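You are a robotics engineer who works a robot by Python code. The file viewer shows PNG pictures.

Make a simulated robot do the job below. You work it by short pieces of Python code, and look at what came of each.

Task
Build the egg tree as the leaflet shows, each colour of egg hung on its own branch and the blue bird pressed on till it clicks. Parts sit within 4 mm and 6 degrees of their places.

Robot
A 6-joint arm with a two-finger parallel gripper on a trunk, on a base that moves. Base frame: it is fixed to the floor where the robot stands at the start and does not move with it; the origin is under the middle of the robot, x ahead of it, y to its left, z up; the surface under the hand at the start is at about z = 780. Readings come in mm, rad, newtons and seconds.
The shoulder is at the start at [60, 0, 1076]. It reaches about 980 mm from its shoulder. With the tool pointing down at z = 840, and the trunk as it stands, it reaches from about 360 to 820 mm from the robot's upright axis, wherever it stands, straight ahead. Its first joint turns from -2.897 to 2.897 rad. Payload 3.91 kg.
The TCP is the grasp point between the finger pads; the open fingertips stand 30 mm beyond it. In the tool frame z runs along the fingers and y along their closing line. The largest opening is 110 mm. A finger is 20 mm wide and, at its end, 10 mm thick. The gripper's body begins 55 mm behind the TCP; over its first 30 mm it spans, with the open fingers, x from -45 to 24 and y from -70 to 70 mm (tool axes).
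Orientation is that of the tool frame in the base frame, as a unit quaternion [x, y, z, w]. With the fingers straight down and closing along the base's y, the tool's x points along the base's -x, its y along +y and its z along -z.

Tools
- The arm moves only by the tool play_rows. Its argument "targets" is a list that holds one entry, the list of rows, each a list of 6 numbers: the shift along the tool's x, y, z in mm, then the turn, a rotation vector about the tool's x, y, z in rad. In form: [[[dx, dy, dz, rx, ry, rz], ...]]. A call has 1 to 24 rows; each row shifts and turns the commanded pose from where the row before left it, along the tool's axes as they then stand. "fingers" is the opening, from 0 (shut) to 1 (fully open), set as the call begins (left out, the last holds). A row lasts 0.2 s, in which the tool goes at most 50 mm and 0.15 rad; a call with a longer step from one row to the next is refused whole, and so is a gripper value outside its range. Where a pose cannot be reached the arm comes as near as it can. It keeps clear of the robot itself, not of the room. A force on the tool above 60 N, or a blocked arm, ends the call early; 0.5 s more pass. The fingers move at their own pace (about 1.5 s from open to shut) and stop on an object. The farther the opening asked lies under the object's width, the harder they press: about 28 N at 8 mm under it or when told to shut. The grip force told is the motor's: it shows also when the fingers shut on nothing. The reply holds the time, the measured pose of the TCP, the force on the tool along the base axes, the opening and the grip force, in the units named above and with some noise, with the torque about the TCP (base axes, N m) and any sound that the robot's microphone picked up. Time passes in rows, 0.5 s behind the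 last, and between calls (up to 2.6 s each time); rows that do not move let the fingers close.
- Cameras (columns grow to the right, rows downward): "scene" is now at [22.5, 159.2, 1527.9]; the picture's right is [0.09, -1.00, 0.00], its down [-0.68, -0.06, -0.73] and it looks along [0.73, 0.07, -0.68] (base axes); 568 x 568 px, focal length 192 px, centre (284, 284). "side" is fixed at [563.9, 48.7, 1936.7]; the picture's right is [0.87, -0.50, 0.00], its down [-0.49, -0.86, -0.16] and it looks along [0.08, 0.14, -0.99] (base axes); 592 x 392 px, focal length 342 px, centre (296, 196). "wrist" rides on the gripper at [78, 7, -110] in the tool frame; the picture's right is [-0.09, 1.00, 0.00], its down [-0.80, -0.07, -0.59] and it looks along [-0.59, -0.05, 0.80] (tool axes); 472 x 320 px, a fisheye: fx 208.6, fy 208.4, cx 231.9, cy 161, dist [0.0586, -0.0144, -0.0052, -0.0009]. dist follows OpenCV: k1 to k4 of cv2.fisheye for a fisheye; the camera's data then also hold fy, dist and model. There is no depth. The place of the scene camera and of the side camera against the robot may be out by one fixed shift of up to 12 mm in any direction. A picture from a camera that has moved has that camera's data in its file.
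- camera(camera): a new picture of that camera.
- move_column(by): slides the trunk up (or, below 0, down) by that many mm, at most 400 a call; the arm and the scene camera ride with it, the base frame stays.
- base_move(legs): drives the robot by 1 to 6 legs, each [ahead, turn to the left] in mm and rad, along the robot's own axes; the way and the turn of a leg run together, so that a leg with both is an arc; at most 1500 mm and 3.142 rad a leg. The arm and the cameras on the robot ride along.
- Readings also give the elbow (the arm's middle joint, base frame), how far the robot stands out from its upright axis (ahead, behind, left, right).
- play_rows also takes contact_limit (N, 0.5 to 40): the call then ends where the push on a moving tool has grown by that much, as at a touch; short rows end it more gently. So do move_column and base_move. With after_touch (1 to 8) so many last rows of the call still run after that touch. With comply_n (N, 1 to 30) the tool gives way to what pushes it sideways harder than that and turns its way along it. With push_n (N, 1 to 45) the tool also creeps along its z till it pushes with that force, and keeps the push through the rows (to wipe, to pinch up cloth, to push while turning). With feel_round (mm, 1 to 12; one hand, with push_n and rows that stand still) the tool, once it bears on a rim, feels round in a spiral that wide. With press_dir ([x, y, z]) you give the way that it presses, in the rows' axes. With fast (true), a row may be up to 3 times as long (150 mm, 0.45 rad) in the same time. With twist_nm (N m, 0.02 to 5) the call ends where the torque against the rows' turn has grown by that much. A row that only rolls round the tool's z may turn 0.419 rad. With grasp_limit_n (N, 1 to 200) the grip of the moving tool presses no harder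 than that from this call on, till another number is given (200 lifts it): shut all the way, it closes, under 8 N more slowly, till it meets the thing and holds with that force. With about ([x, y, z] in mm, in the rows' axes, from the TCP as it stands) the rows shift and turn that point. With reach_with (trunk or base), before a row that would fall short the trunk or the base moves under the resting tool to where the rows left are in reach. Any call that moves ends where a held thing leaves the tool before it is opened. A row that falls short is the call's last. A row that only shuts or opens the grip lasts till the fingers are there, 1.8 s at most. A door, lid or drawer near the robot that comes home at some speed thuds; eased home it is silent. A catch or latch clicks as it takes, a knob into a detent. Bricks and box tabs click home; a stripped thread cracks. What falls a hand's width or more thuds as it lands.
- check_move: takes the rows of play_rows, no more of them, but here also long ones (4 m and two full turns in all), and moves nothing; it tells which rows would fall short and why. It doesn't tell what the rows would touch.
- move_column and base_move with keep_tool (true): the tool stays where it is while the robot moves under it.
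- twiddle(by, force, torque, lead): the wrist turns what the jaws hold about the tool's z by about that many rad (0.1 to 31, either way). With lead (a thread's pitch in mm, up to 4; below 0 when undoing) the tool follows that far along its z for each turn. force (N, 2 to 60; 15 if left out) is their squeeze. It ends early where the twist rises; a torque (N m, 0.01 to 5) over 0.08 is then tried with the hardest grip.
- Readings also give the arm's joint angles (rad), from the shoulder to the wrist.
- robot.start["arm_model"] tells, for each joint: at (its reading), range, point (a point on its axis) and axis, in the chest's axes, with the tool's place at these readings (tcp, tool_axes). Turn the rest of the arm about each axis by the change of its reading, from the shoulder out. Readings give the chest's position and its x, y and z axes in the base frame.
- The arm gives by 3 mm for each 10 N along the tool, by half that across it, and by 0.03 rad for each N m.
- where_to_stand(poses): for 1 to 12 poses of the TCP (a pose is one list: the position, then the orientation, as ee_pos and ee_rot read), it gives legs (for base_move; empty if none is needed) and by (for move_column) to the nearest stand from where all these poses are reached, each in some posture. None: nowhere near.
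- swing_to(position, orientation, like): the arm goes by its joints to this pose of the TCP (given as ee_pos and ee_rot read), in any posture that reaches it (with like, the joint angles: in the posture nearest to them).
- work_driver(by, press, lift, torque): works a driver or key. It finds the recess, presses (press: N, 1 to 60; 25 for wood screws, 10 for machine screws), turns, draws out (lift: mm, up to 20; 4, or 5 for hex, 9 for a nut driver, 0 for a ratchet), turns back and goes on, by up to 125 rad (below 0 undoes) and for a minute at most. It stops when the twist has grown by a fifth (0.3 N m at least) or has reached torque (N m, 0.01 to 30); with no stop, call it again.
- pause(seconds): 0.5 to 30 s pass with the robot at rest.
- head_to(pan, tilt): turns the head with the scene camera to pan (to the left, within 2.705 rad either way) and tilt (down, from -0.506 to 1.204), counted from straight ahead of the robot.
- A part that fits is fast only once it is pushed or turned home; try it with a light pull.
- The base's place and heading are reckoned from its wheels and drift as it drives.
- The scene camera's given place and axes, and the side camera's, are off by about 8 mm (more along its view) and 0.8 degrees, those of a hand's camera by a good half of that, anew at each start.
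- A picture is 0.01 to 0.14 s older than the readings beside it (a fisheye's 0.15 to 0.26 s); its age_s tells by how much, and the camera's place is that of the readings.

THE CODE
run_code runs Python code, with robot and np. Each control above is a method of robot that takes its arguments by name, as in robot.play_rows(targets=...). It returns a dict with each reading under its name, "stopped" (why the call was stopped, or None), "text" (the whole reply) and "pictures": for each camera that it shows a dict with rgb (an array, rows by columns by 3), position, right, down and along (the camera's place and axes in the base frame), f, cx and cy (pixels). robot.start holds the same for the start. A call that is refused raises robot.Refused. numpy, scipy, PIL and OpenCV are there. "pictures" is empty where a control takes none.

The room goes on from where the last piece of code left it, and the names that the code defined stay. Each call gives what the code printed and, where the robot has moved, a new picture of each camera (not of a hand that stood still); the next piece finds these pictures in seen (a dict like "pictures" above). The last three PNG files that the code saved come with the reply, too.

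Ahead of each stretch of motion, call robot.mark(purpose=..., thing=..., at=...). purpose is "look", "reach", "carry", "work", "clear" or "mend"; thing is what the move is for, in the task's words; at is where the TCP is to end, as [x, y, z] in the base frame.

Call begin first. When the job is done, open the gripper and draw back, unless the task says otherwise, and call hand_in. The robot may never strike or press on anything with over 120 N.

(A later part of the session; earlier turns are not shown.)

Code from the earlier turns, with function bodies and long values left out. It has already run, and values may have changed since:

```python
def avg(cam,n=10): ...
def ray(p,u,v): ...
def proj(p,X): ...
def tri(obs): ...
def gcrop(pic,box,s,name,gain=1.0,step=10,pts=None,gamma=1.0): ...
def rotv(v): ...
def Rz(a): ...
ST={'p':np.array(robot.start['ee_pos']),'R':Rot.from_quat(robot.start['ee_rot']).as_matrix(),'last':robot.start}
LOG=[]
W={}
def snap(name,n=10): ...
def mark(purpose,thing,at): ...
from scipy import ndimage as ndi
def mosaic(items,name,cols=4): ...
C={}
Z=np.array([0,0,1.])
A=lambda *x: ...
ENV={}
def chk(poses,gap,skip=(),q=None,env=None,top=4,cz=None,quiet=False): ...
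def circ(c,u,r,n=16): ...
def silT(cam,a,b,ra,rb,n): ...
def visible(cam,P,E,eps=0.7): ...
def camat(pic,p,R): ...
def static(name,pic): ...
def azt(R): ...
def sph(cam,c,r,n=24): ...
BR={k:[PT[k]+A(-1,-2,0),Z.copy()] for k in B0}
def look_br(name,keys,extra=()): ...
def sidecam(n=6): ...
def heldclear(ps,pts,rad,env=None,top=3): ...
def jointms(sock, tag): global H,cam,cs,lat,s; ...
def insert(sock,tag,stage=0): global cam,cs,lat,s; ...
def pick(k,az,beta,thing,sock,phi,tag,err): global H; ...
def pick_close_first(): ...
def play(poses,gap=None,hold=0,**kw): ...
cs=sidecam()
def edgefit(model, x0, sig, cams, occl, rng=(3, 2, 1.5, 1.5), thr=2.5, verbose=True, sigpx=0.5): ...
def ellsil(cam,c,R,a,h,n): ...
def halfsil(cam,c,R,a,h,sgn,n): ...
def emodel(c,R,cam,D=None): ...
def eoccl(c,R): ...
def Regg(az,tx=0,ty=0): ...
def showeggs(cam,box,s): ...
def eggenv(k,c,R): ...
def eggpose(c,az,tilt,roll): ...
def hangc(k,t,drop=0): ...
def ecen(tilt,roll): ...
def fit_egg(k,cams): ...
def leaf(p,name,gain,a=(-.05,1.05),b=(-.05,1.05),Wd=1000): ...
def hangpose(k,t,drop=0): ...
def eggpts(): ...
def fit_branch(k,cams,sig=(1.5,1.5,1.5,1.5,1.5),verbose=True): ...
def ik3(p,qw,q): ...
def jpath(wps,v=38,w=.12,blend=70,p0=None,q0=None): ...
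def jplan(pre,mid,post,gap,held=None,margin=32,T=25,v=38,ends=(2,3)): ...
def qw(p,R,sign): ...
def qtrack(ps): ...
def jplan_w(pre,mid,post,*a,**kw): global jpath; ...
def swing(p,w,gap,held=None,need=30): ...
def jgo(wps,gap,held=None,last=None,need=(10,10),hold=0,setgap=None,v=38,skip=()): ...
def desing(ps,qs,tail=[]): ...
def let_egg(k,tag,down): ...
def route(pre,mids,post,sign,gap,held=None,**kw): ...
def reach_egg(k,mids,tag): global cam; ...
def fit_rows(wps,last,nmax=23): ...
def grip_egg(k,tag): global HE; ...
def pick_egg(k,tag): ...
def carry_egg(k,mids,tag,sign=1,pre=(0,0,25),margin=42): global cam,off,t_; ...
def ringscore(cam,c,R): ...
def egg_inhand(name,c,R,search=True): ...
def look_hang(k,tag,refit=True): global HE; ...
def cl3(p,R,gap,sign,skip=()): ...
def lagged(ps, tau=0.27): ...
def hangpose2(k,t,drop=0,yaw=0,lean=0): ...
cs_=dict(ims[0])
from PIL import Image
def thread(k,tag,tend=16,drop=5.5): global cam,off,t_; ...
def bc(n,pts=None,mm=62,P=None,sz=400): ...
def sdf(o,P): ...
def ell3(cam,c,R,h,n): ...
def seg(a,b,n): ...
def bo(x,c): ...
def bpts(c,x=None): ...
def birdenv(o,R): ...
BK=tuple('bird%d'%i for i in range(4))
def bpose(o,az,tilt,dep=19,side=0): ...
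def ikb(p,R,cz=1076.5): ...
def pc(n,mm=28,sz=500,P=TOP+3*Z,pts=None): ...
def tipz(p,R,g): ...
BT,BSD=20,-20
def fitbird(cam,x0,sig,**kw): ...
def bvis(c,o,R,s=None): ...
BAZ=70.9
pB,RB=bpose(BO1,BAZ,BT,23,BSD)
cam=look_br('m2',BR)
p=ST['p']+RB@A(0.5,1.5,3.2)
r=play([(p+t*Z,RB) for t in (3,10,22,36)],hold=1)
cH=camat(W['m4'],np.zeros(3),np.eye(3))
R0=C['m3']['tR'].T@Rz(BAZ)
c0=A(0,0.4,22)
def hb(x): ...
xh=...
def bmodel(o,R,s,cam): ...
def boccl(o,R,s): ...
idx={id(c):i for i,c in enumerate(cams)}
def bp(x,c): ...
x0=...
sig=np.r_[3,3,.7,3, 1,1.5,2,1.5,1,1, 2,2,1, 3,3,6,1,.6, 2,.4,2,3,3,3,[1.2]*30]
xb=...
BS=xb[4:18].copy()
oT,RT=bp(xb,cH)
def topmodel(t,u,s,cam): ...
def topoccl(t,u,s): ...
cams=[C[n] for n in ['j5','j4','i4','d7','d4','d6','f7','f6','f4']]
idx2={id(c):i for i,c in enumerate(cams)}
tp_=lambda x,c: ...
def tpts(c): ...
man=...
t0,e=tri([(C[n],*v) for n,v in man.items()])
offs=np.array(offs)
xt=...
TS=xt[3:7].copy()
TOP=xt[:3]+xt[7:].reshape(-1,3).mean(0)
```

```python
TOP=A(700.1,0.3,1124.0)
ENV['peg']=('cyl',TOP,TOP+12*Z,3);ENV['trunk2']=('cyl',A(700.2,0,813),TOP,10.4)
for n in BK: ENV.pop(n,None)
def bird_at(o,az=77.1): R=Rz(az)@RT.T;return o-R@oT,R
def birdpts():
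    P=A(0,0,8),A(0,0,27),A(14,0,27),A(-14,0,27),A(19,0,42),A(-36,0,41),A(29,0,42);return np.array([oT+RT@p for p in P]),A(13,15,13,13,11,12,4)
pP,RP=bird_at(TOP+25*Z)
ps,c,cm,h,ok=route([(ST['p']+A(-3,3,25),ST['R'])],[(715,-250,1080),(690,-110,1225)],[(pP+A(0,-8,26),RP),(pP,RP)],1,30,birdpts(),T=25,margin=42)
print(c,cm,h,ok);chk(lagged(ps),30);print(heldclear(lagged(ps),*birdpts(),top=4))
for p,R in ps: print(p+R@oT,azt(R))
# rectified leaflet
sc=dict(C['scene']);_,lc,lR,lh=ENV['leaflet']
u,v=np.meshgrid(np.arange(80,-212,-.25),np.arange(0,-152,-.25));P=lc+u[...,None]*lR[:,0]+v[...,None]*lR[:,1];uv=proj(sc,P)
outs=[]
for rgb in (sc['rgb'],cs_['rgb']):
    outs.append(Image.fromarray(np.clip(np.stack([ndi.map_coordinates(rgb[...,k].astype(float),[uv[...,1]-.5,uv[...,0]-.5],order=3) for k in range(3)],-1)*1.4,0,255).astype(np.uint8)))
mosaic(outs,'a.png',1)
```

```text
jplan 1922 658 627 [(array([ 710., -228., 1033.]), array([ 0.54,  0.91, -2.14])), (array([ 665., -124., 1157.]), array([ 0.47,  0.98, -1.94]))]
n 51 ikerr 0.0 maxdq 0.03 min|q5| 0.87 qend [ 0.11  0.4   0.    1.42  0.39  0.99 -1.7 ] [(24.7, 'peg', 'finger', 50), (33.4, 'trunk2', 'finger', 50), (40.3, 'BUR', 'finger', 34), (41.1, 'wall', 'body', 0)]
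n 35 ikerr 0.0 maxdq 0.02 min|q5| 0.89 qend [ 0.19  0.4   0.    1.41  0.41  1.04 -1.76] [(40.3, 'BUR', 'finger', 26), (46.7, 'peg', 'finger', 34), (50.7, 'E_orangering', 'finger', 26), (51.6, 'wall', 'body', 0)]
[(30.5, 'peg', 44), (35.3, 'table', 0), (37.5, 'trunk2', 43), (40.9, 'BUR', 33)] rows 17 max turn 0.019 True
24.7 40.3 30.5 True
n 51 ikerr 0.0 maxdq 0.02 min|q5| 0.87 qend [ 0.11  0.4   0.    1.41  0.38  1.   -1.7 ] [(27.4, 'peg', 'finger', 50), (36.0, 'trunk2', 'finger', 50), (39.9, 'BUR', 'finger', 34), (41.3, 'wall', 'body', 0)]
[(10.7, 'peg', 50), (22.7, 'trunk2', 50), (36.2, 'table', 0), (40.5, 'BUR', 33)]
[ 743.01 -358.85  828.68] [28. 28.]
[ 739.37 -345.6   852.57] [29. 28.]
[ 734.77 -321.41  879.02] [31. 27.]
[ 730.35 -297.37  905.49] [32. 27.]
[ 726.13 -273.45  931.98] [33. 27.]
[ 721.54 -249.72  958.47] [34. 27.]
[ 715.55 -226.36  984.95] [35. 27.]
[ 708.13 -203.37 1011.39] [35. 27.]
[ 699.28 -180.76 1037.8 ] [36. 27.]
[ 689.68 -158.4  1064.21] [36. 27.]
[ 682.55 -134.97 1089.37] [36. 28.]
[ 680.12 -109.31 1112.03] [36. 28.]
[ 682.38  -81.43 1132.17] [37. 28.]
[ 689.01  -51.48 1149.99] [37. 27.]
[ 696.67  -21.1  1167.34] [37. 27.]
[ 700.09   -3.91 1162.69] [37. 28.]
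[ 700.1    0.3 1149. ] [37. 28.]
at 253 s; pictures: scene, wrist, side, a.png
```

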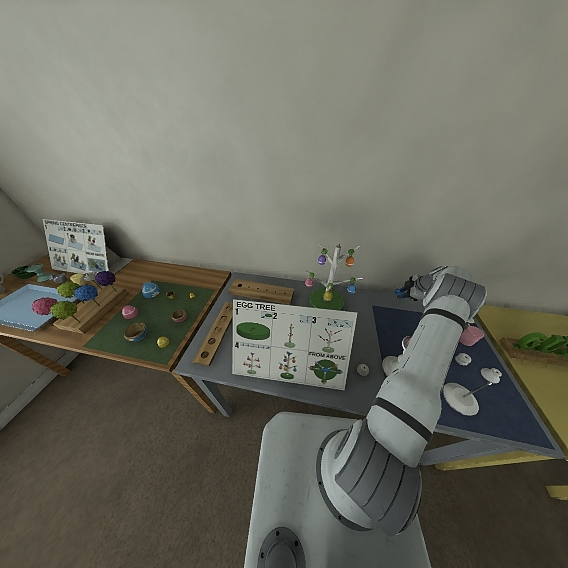

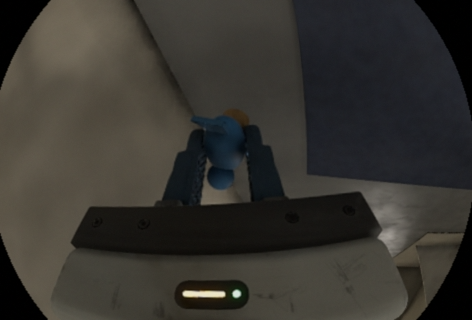

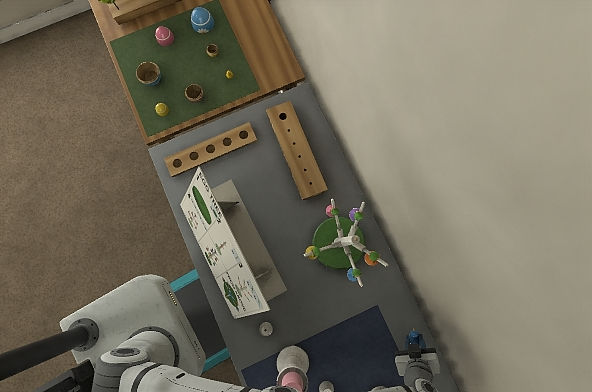

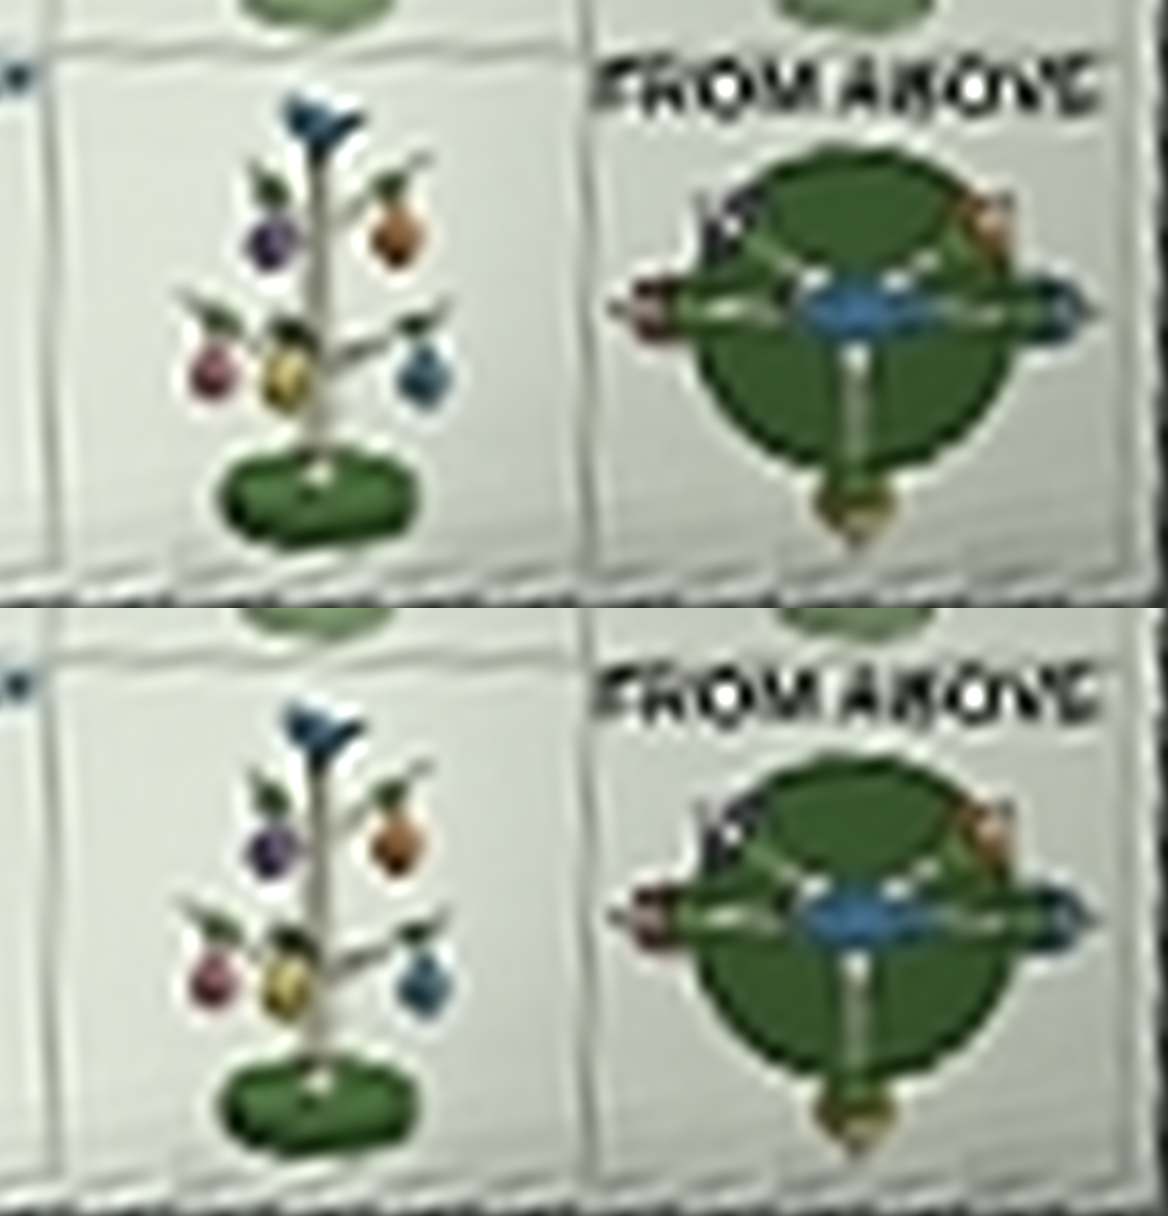

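```python
mark('carry','blue bird',bird_at(TOP+4*Z)[0])
r=play(ps,hold=2);assert not r['stopped']
def look_top(tag,t0=None,rng=(5,3,2,1.5),fitTop=True):
    global oT,RT,cam,cs,oB,RBw
    cam=look_br(tag,BR);cH=camat(W[tag],np.zeros(3),np.eye(3));Rp=RT.copy()
    def hb(x): R=rotv(np.radians(x[3:6]))@Rp;return x[:3]-R@A(0,0,BS[2]),R
    xh=edgefit(lambda x,c:bmodel(*hb(x),BS,c),np.r_[oT+RT@A(0,0,BS[2]),0,0,0],[1,.4,1,2,2,2],[cH],lambda x,c:boccl(*hb(x),BS),rng=(4,2,1.5,1.2),verbose=False)
    o2,R2=hb(xh);print('in hand',xh,'foot',o2)
    oB=cam['tp']+cam['tR']@o2;RBw=cam['tR']@R2;t=TOP if t0 is None else t0
    if fitTop: t=edgefit(lambda x,c:topmodel(x,Z,TS,c),t,[2,2,1],[cam],lambda x,c:topoccl(x,Z,TS)+boccl(oB,RBw,BS),rng=rng)
    print('foot - top',oB-t,'bird tilt',np.degrees(RBw[:2,2]),'az',np.degrees(np.arctan2(RBw[1,0],RBw[0,0])),'err',cam['tp']-ST['p'])
    def pts(c):
        P=topmodel(t,Z,TS,c)[0];return np.r_[proj(c,P[visible(c,P,topoccl(t,Z,TS)+boccl(oB,RBw,BS))]),bvis(c,oB,RBw)]
    cs=static('scene',avg('scene',10));uv=proj(cs,TOP+25*Z).astype(int);cd=sidecam();ud=proj(cd,TOP+25*Z).astype(int);C[tag+'s']=cs;C[tag+'d']=cd
    mosaic([gcrop(cam,(185,50,285,200),6,None,1.4,pts=pts(cam)),gcrop(cs,(uv[0]-15,uv[1]-20,uv[0]+15,uv[1]+20),20,None,1.4,pts=pts(cs)[::2]),gcrop(cd,(ud[0]-25,ud[1]-35,ud[0]+25,ud[1]+35),12,None,1.3,pts=pts(cd)[::2])],'a.png',3)
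    return t,o2,R2
t1,o2,R2=look_top('m5')
```

```text
stopped: None | pos [ 693.2   -6.2 1197.2] err [ 0.53 -0.95  3.25] rerr(deg) [ 0.15 -0.13 -0.15] F [0.2, -0.9, -0.7] T [0.01, -0.02, -0.01] gap 27.5 27.5 q [0.113, 0.405, 0.0, 1.405, 0.387, 1.002, -1.696] chest [-0.1, -1.1, 1076.5]
   extra {'mean force': [0.2, 0.15, -0.22], "joints allow a turn about the tool's z of": [4.712, -1.222]}
m5 cam in tool [  79.06    5.29 -108.4 ] sd [0. 0. 0.] imgsd 4.526606908681384
in hand [ 0.05  0.07 19.84 -0.08 -0.21 -0.29] foot [ 8.85  9.   43.97]
fit [ 699.76   -0.76 1123.91] 
 sd [0.31 0.54 0.69] n [70] med px 0.13
foot - top [ 1.82 -0.82 28.17] bird tilt [-0.15 -0.3 ] az 77.25907345870418 err [ 1.51 -1.94  2.92]
at 257 s; pictures: scene, wrist, side, a.png
```

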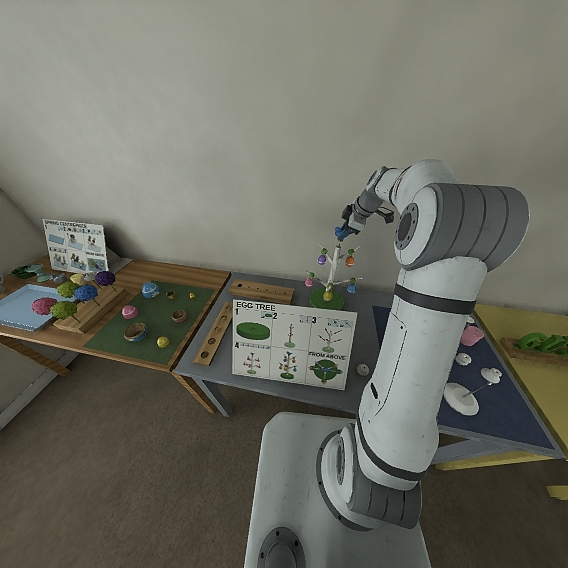

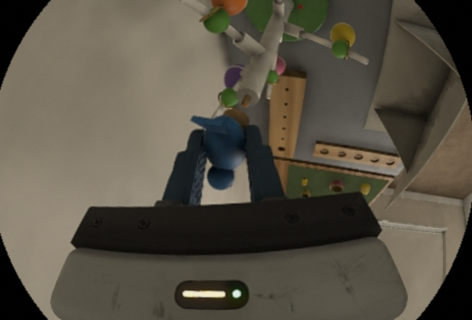

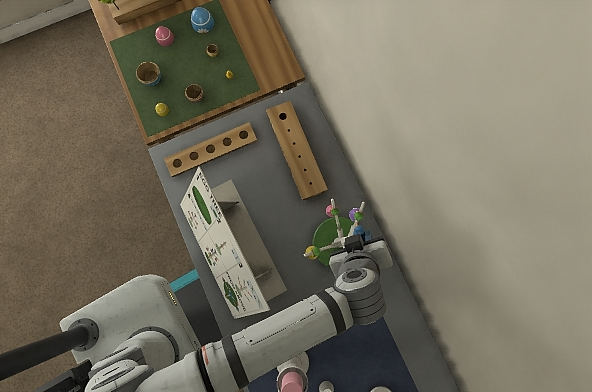

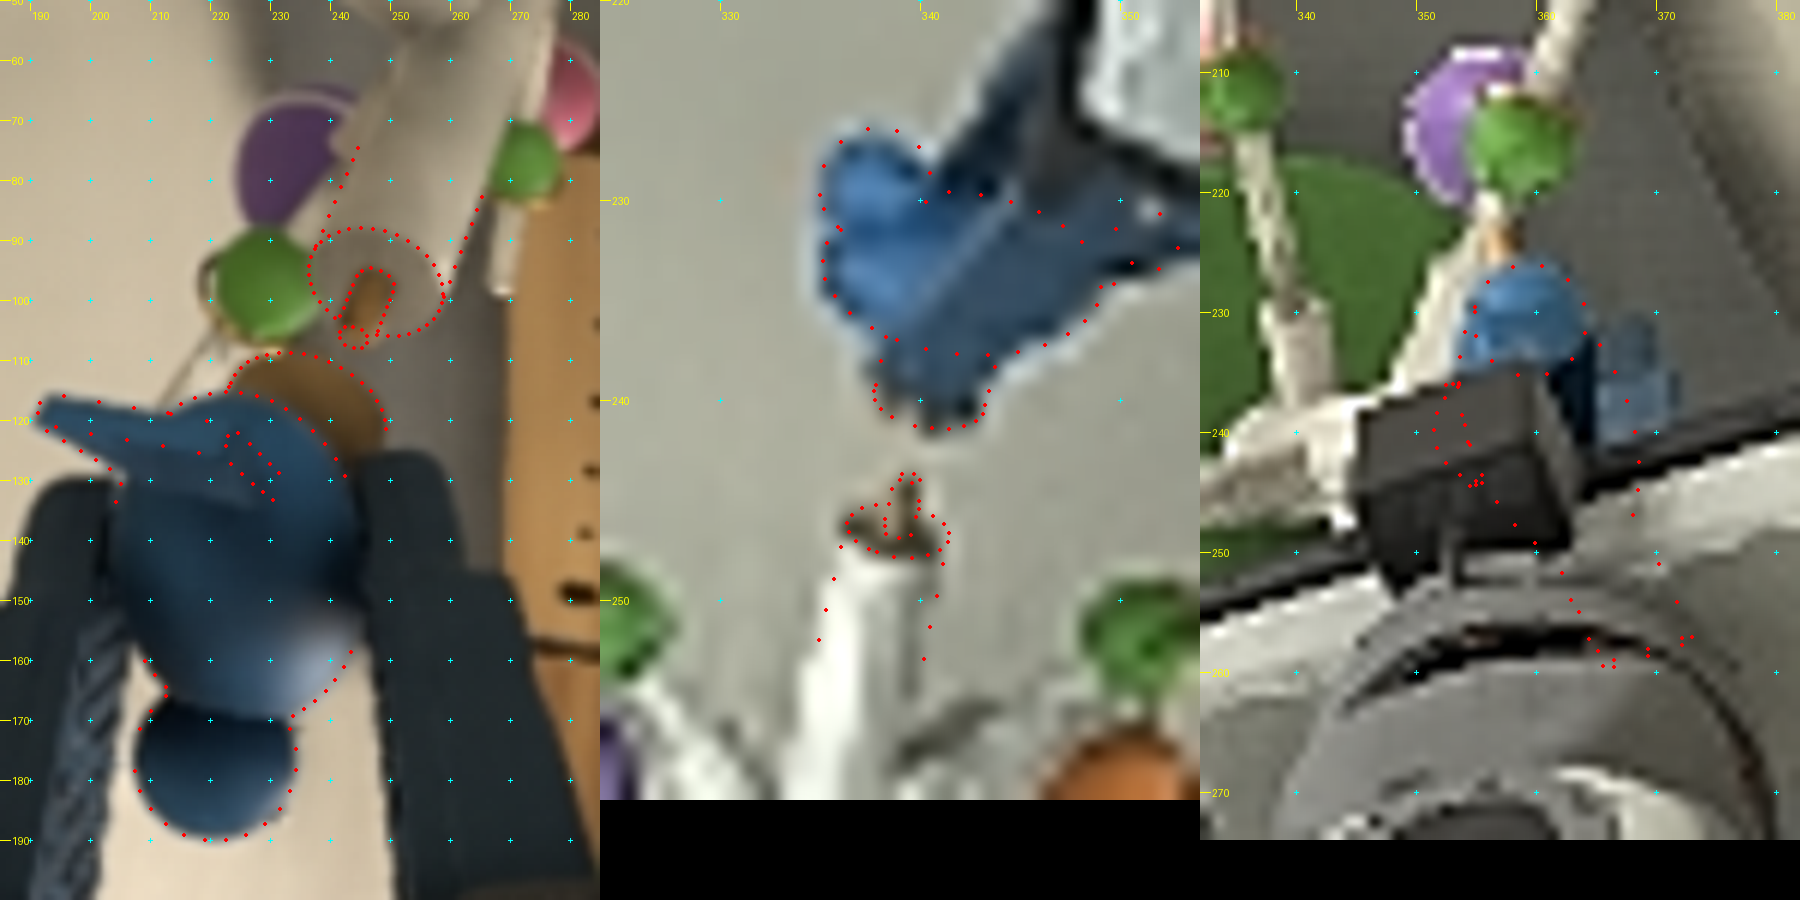

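```python
p=ST['p'].copy();R=ST['R'].copy();d=A(-1.8,0.5,0)
r=play([(p+d*.8-4*Z,R),(p+d-9*Z,R),(p+d-13*Z,R)],hold=2)
t2,o2,R2=look_top('m6',t0=(t1+TOP)/2)
```

```text
stopped: None | pos [ 690.4   -6.9 1183.9] err [-0.47 -2.15  2.95] rerr(deg) [ 0.17 -0.13 -0.24] F [0.4, 0.0, -0.9] T [0.01, 0.01, 0.02] gap 27.5 27.6 q [0.115, 0.403, 0.0, 1.442, 0.398, 0.969, -1.714] chest [-0.1, -1.1, 1076.5]
   extra {'mean force': [0.16, -0.53, -0.03], "joints allow a turn about the tool's z of": [4.712, -1.222]}
m6 cam in tool [  78.8     5.22 -109.02] sd [0. 0. 0.] imgsd 6.004992962009279
in hand [ 0.08  0.07 19.84 -0.08 -0.15 -0.21] foot [ 8.89  9.01 43.96]
fit [ 699.67   -0.91 1124.06] 
 sd [0.36 0.6  0.74] n [54] med px 0.135
foot - top [-0.99 -1.41 14.99] bird tilt [-0.13 -0.27] az 77.10782382883106 err [ 0.4  -3.13  2.9 ]
at 258 s; pictures: scene, wrist, side, a.png
```

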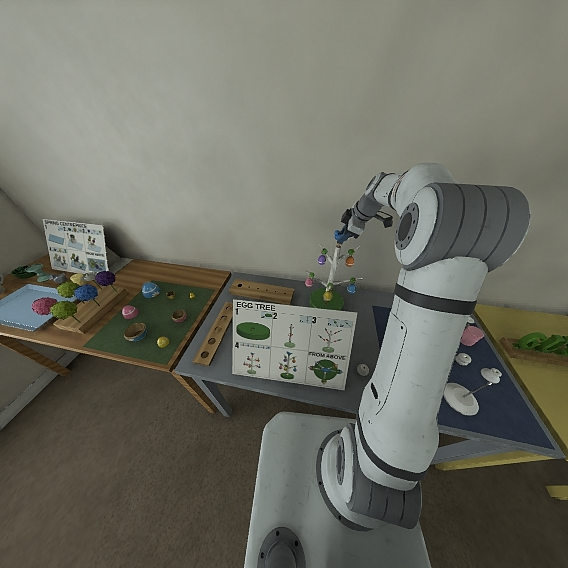

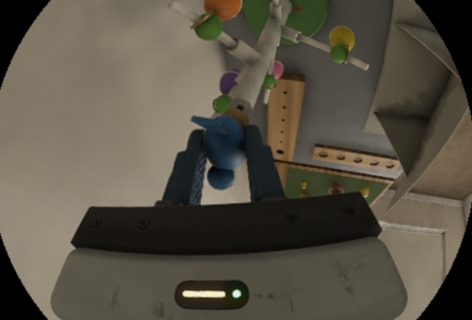

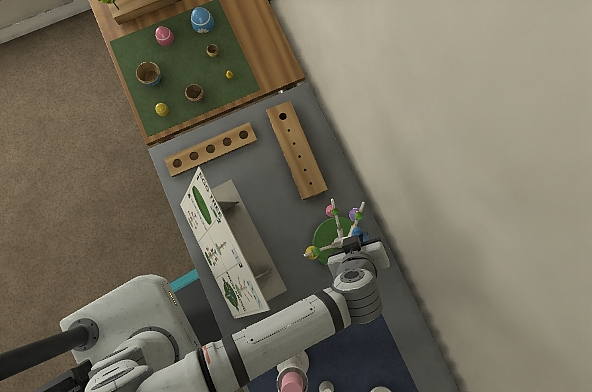

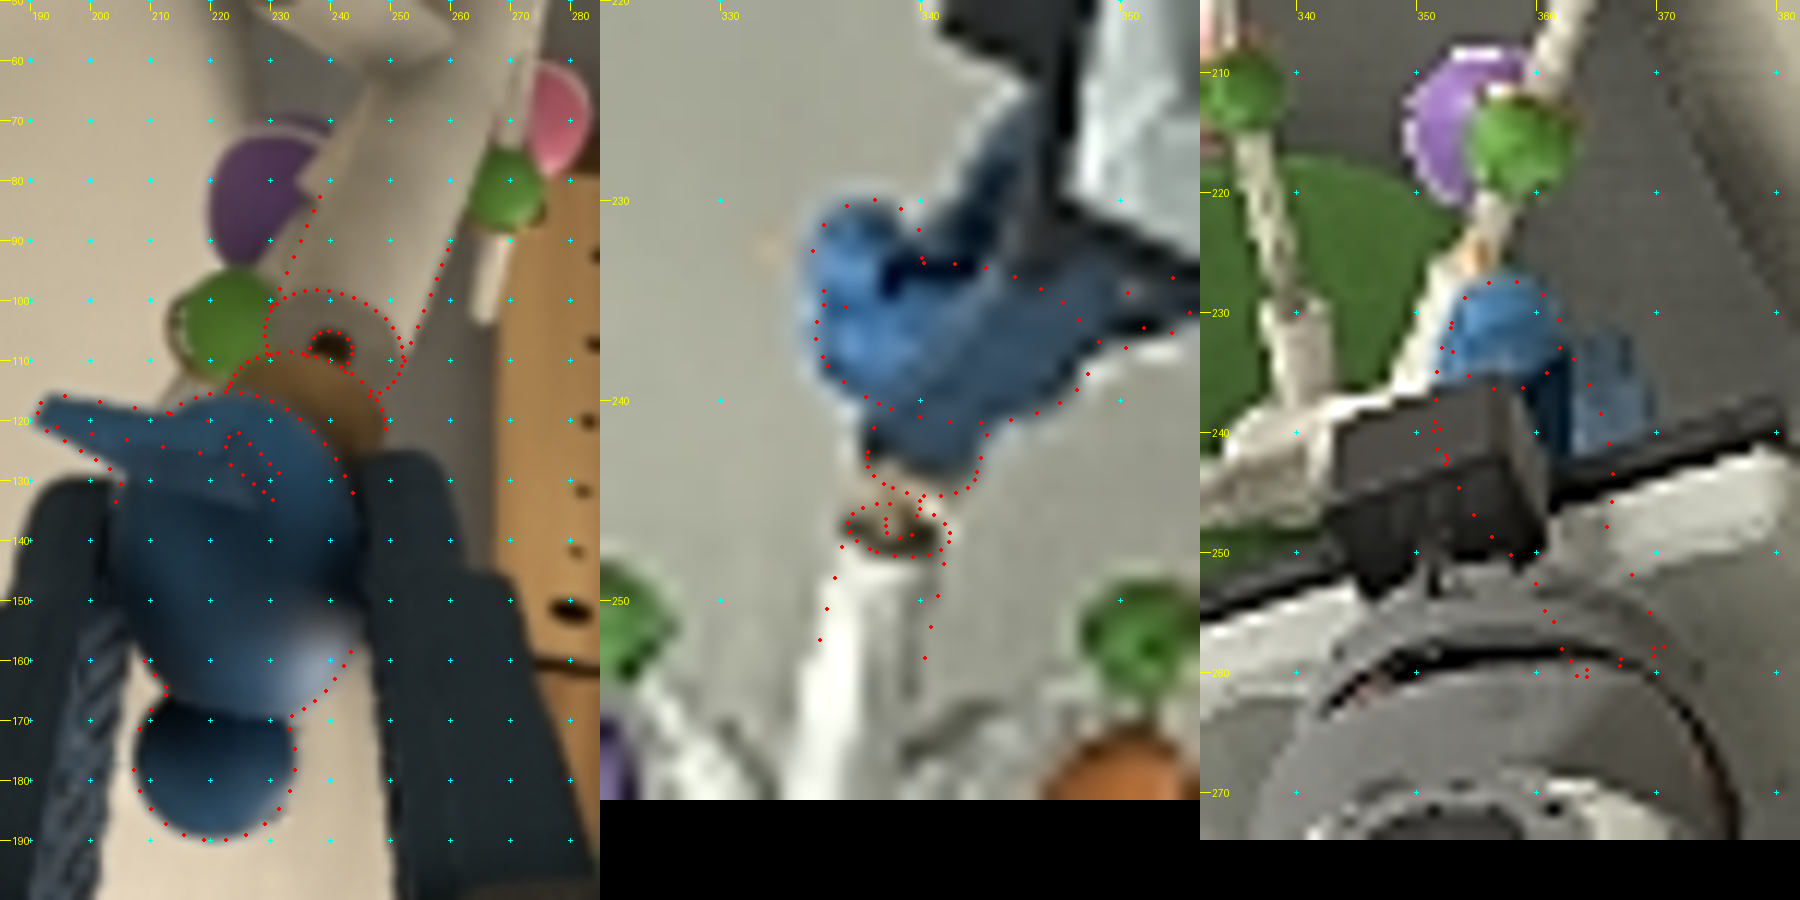

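```python
p=ST['p'].copy();R=ST['R'].copy();d=A(0.8,1.0,0);PZ=p+d
ps=[(p+d-0.5*Z,R)]+[(p+d-t*Z,R) for t in (1.5,3,4.5,6,7.5,9,10.5,12,13.5,15)]
r=play(ps,hold=2,contact_limit=4);print(r['text']);ST['R']=R
t3,o2,R2=look_top('m7',t0=t2,rng=(3,2,1.5))
```

```text
stopped: None | pos [ 691.1   -6.  1169.3] err [-0.57 -2.25  3.35] rerr(deg) [ 0.13 -0.32 -0.1 ] F [0.9, -0.1, 2.5] T [-0.01, -0.08, 0.03] gap 27.5 28.1 q [0.115, 0.408, 0.0, 1.477, 0.41, 0.927, -1.737] chest [-0.2, -1.1, 1076.5]
   extra {'mean force': [0.09, 0.2, 2.61], "joints allow a turn about the tool's z of": [4.712, -1.222], 'heard': 'snap'}
t: 260.5
ee_pos: [691.1, -6.0, 1169.3]
ee_rot: [-0.636, 0.733, -0.019, 0.24]
wrist_force: [0.9, -0.1, 2.5]
mean force: [0.09, 0.2, 2.61]
ft_torque: [-0.01, -0.08, 0.03]
finger_gap: 27.5
finger_force: 28.1
joint angles: [0.115, 0.408, 0.0, 1.477, 0.41, 0.927, -1.737]
elbow: [253.7, -19.4, 1429.7]
joints allow a turn about the tool's z of: [4.712, -1.222]
trunk travel left (down, up): [-501.0, 109.0]
robot x, y, heading: [-0.3, 5.7, 0.0]
stands out: [725.0, 260.0, 263.0, 263.0]
chest position: [-0.2, -1.1, 1076.5]
chest axes: [[1.0, 0.0001, 0.0], [-0.0001, 1.0, 0.0], [0.0, 0.0, 1.0]]
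head pan, tilt: [0.093, 0.749]
heard: snap
m7 cam in tool [  79.      6.68 -108.38] sd [0. 0. 0.] imgsd 4.634709550765853
in hand [ 0.02 -0.   19.97  0.18  0.09 -0.26] foot [ 8.94  8.82 44.09]
fit [ 698.59   -2.64 1124.43] 
 sd [0.39 0.7  0.79] n [31] med px 0.205
foot - top [ 0.72  1.24 -0.57] bird tilt [-0.59  0.06] az 77.1098866482246 err [-0.17 -3.13  2.76]
at 261 s; pictures: scene, wrist, side, a.png
```

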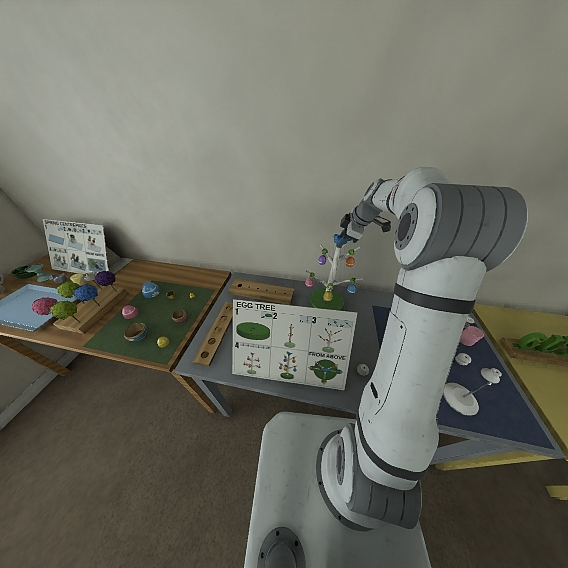

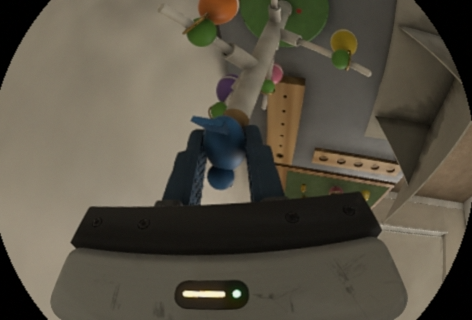

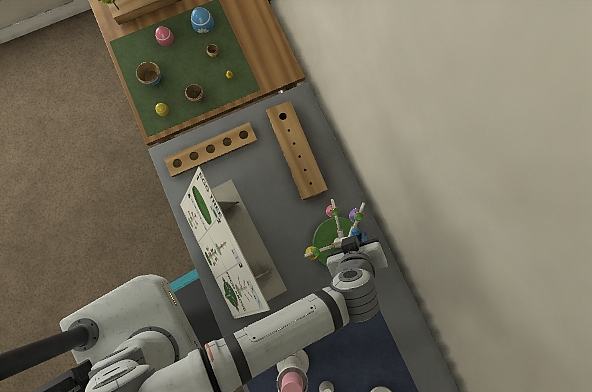

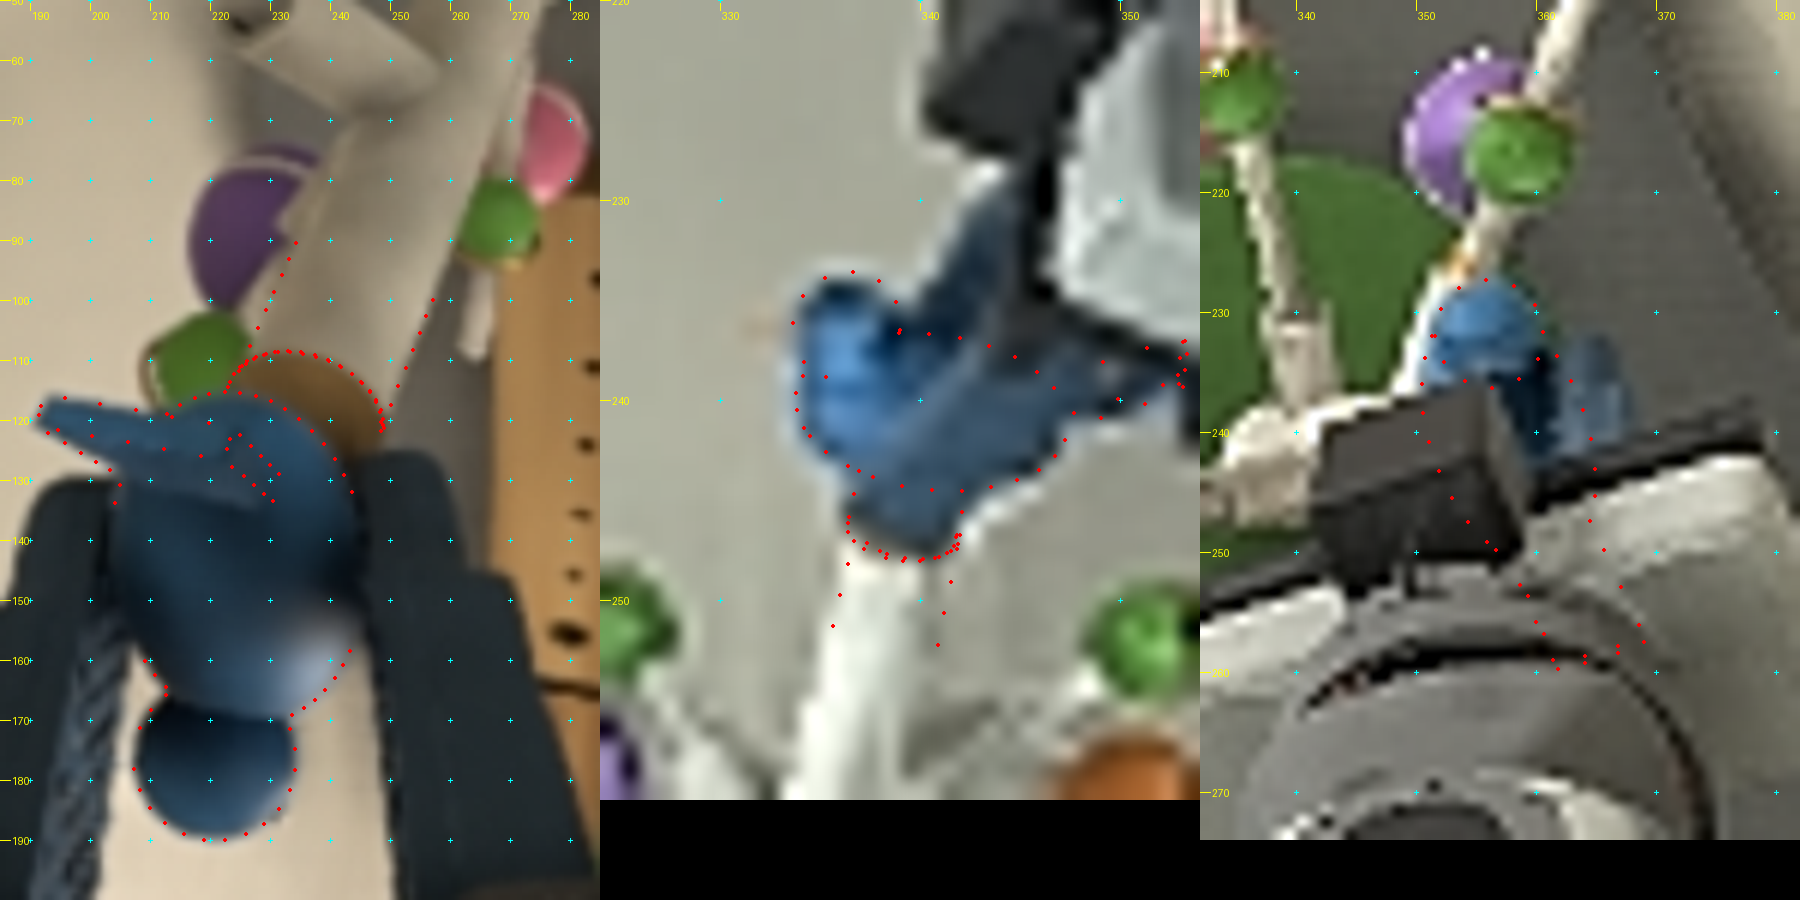

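```python
print([(l['t'],l['heard']) for l in LOG if l.get('heard')])
P0=ST['p'].copy();R=ST['R'].copy()
mark('work','blue bird',P0-2*Z)
r=play([(P0-t*Z,R) for t in (1,2,2.8)],hold=3);print(r['mean force'],r.get('heard'));zP=r['ee_pos'][2]
t4,o2,R2=look_top('m8',t0=t3,rng=(3,2,1.5))
```

```text
[(260.5, 'snap')]
stopped: None | pos [ 691.1   -5.5 1168.8] err [-0.57 -1.75  5.65] rerr(deg) [ 0.12 -0.47 -0.13] F [-0.2, -0.1, 8.2] T [-0.01, -0.1, 0.0] gap 27.5 27.7 q [0.113, 0.408, 0.0, 1.478, 0.412, 0.925, -1.738] chest [-0.6, -1.1, 1076.6]
   extra {'mean force': [0.55, 0.24, 7.6], "joints allow a turn about the tool's z of": [4.712, -1.222]}
[0.55, 0.24, 7.6] None
m8 cam in tool [  78.51    6.46 -108.94] sd [0. 0. 0.] imgsd 3.080500816369356
in hand [ 0.11 -0.05 19.89  0.22  0.28 -0.24] foot [ 9.1   8.75 43.99]
fit [ 698.41   -2.13 1124.55] 
 sd [0.39 0.68 0.76] n [30] med px 0.145
foot - top [ 0.87  1.28 -0.72] bird tilt [-0.66  0.19] az 77.0080536316156 err [-0.27 -2.42  5.45]
at 262 s; pictures: scene, wrist, side, a.png
```

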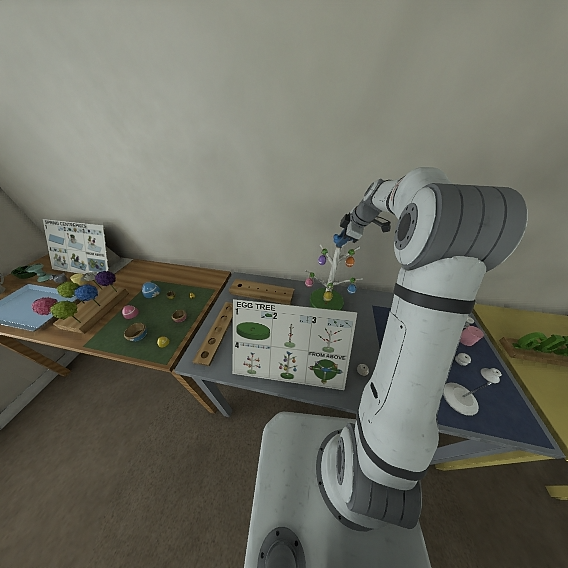

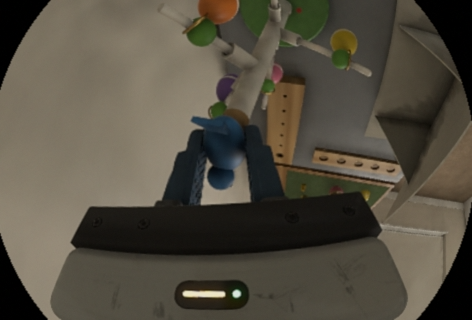

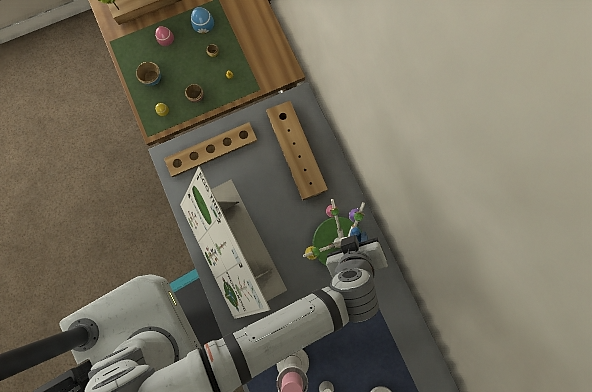

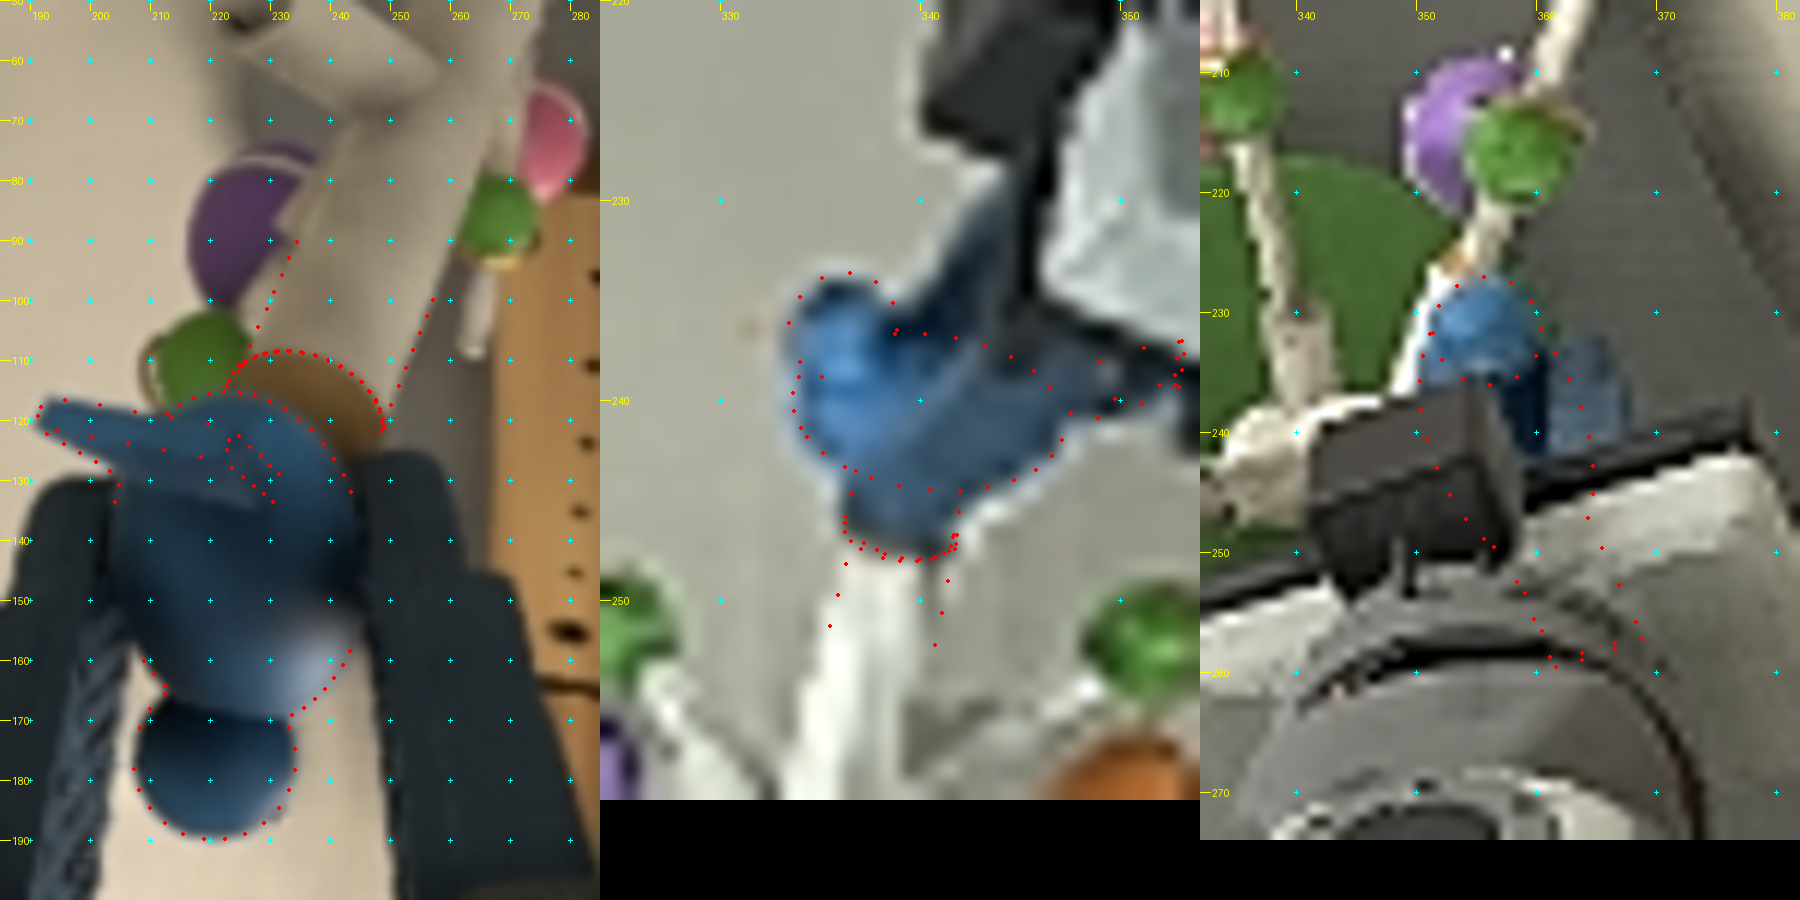

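```python
P1=P0+A(0.4,0.8,0)
mark('work','blue bird',P1+4.5*Z)
r=play([(P0+0*Z,R),(P1+2*Z,R),(P1+3.3*Z,R),(P1+4.3*Z,R)],hold=4);print(r['mean force'],r.get('heard'),r['ee_pos'][2]-zP)
t5,o2,R2=look_top('m9',t0=t4,rng=(3,2,1.5))
a,b=C['m8'],C['m9']
mosaic([gcrop(a,(150,0,380,140),4,None,1.3,step=20),gcrop(b,(150,0,380,140),4,None,1.3,step=20)],'b.png',1)
```

```text
stopped: None | pos [ 692.5   -5.8 1169.9] err [ 0.43 -2.85 -0.35] rerr(deg) [ 0.19  0.02 -0.21] F [-0.4, 0.5, -2.5] T [0.0, 0.02, -0.02] gap 27.5 28.2 q [0.113, 0.412, 0.0, 1.464, 0.405, 0.939, -1.728] chest [0.2, -1.1, 1076.5]
   extra {'mean force': [-0.05, 0.12, -2.32], "joints allow a turn about the tool's z of": [4.712, -1.222]}
[-0.05, 0.12, -2.32] None 1.1000000000001364
m9 cam in tool [  77.47    6.45 -110.65] sd [0. 0. 0.] imgsd 4.616362733906246
in hand [ 0.13  0.01 19.86  0.43  0.41 -0.15] foot [ 9.17  8.74 43.97]
fit [ 699.77   -1.07 1125.17] 
 sd [0.38 0.66 0.75] n [30] med px 0.13
foot - top [0.31 0.01 0.53] bird tilt [-0.36  0.31] az 76.75944890356962 err [ 0.47 -3.34  0.28]
at 264 s; pictures: scene, wrist, side, a.png, b.png
```

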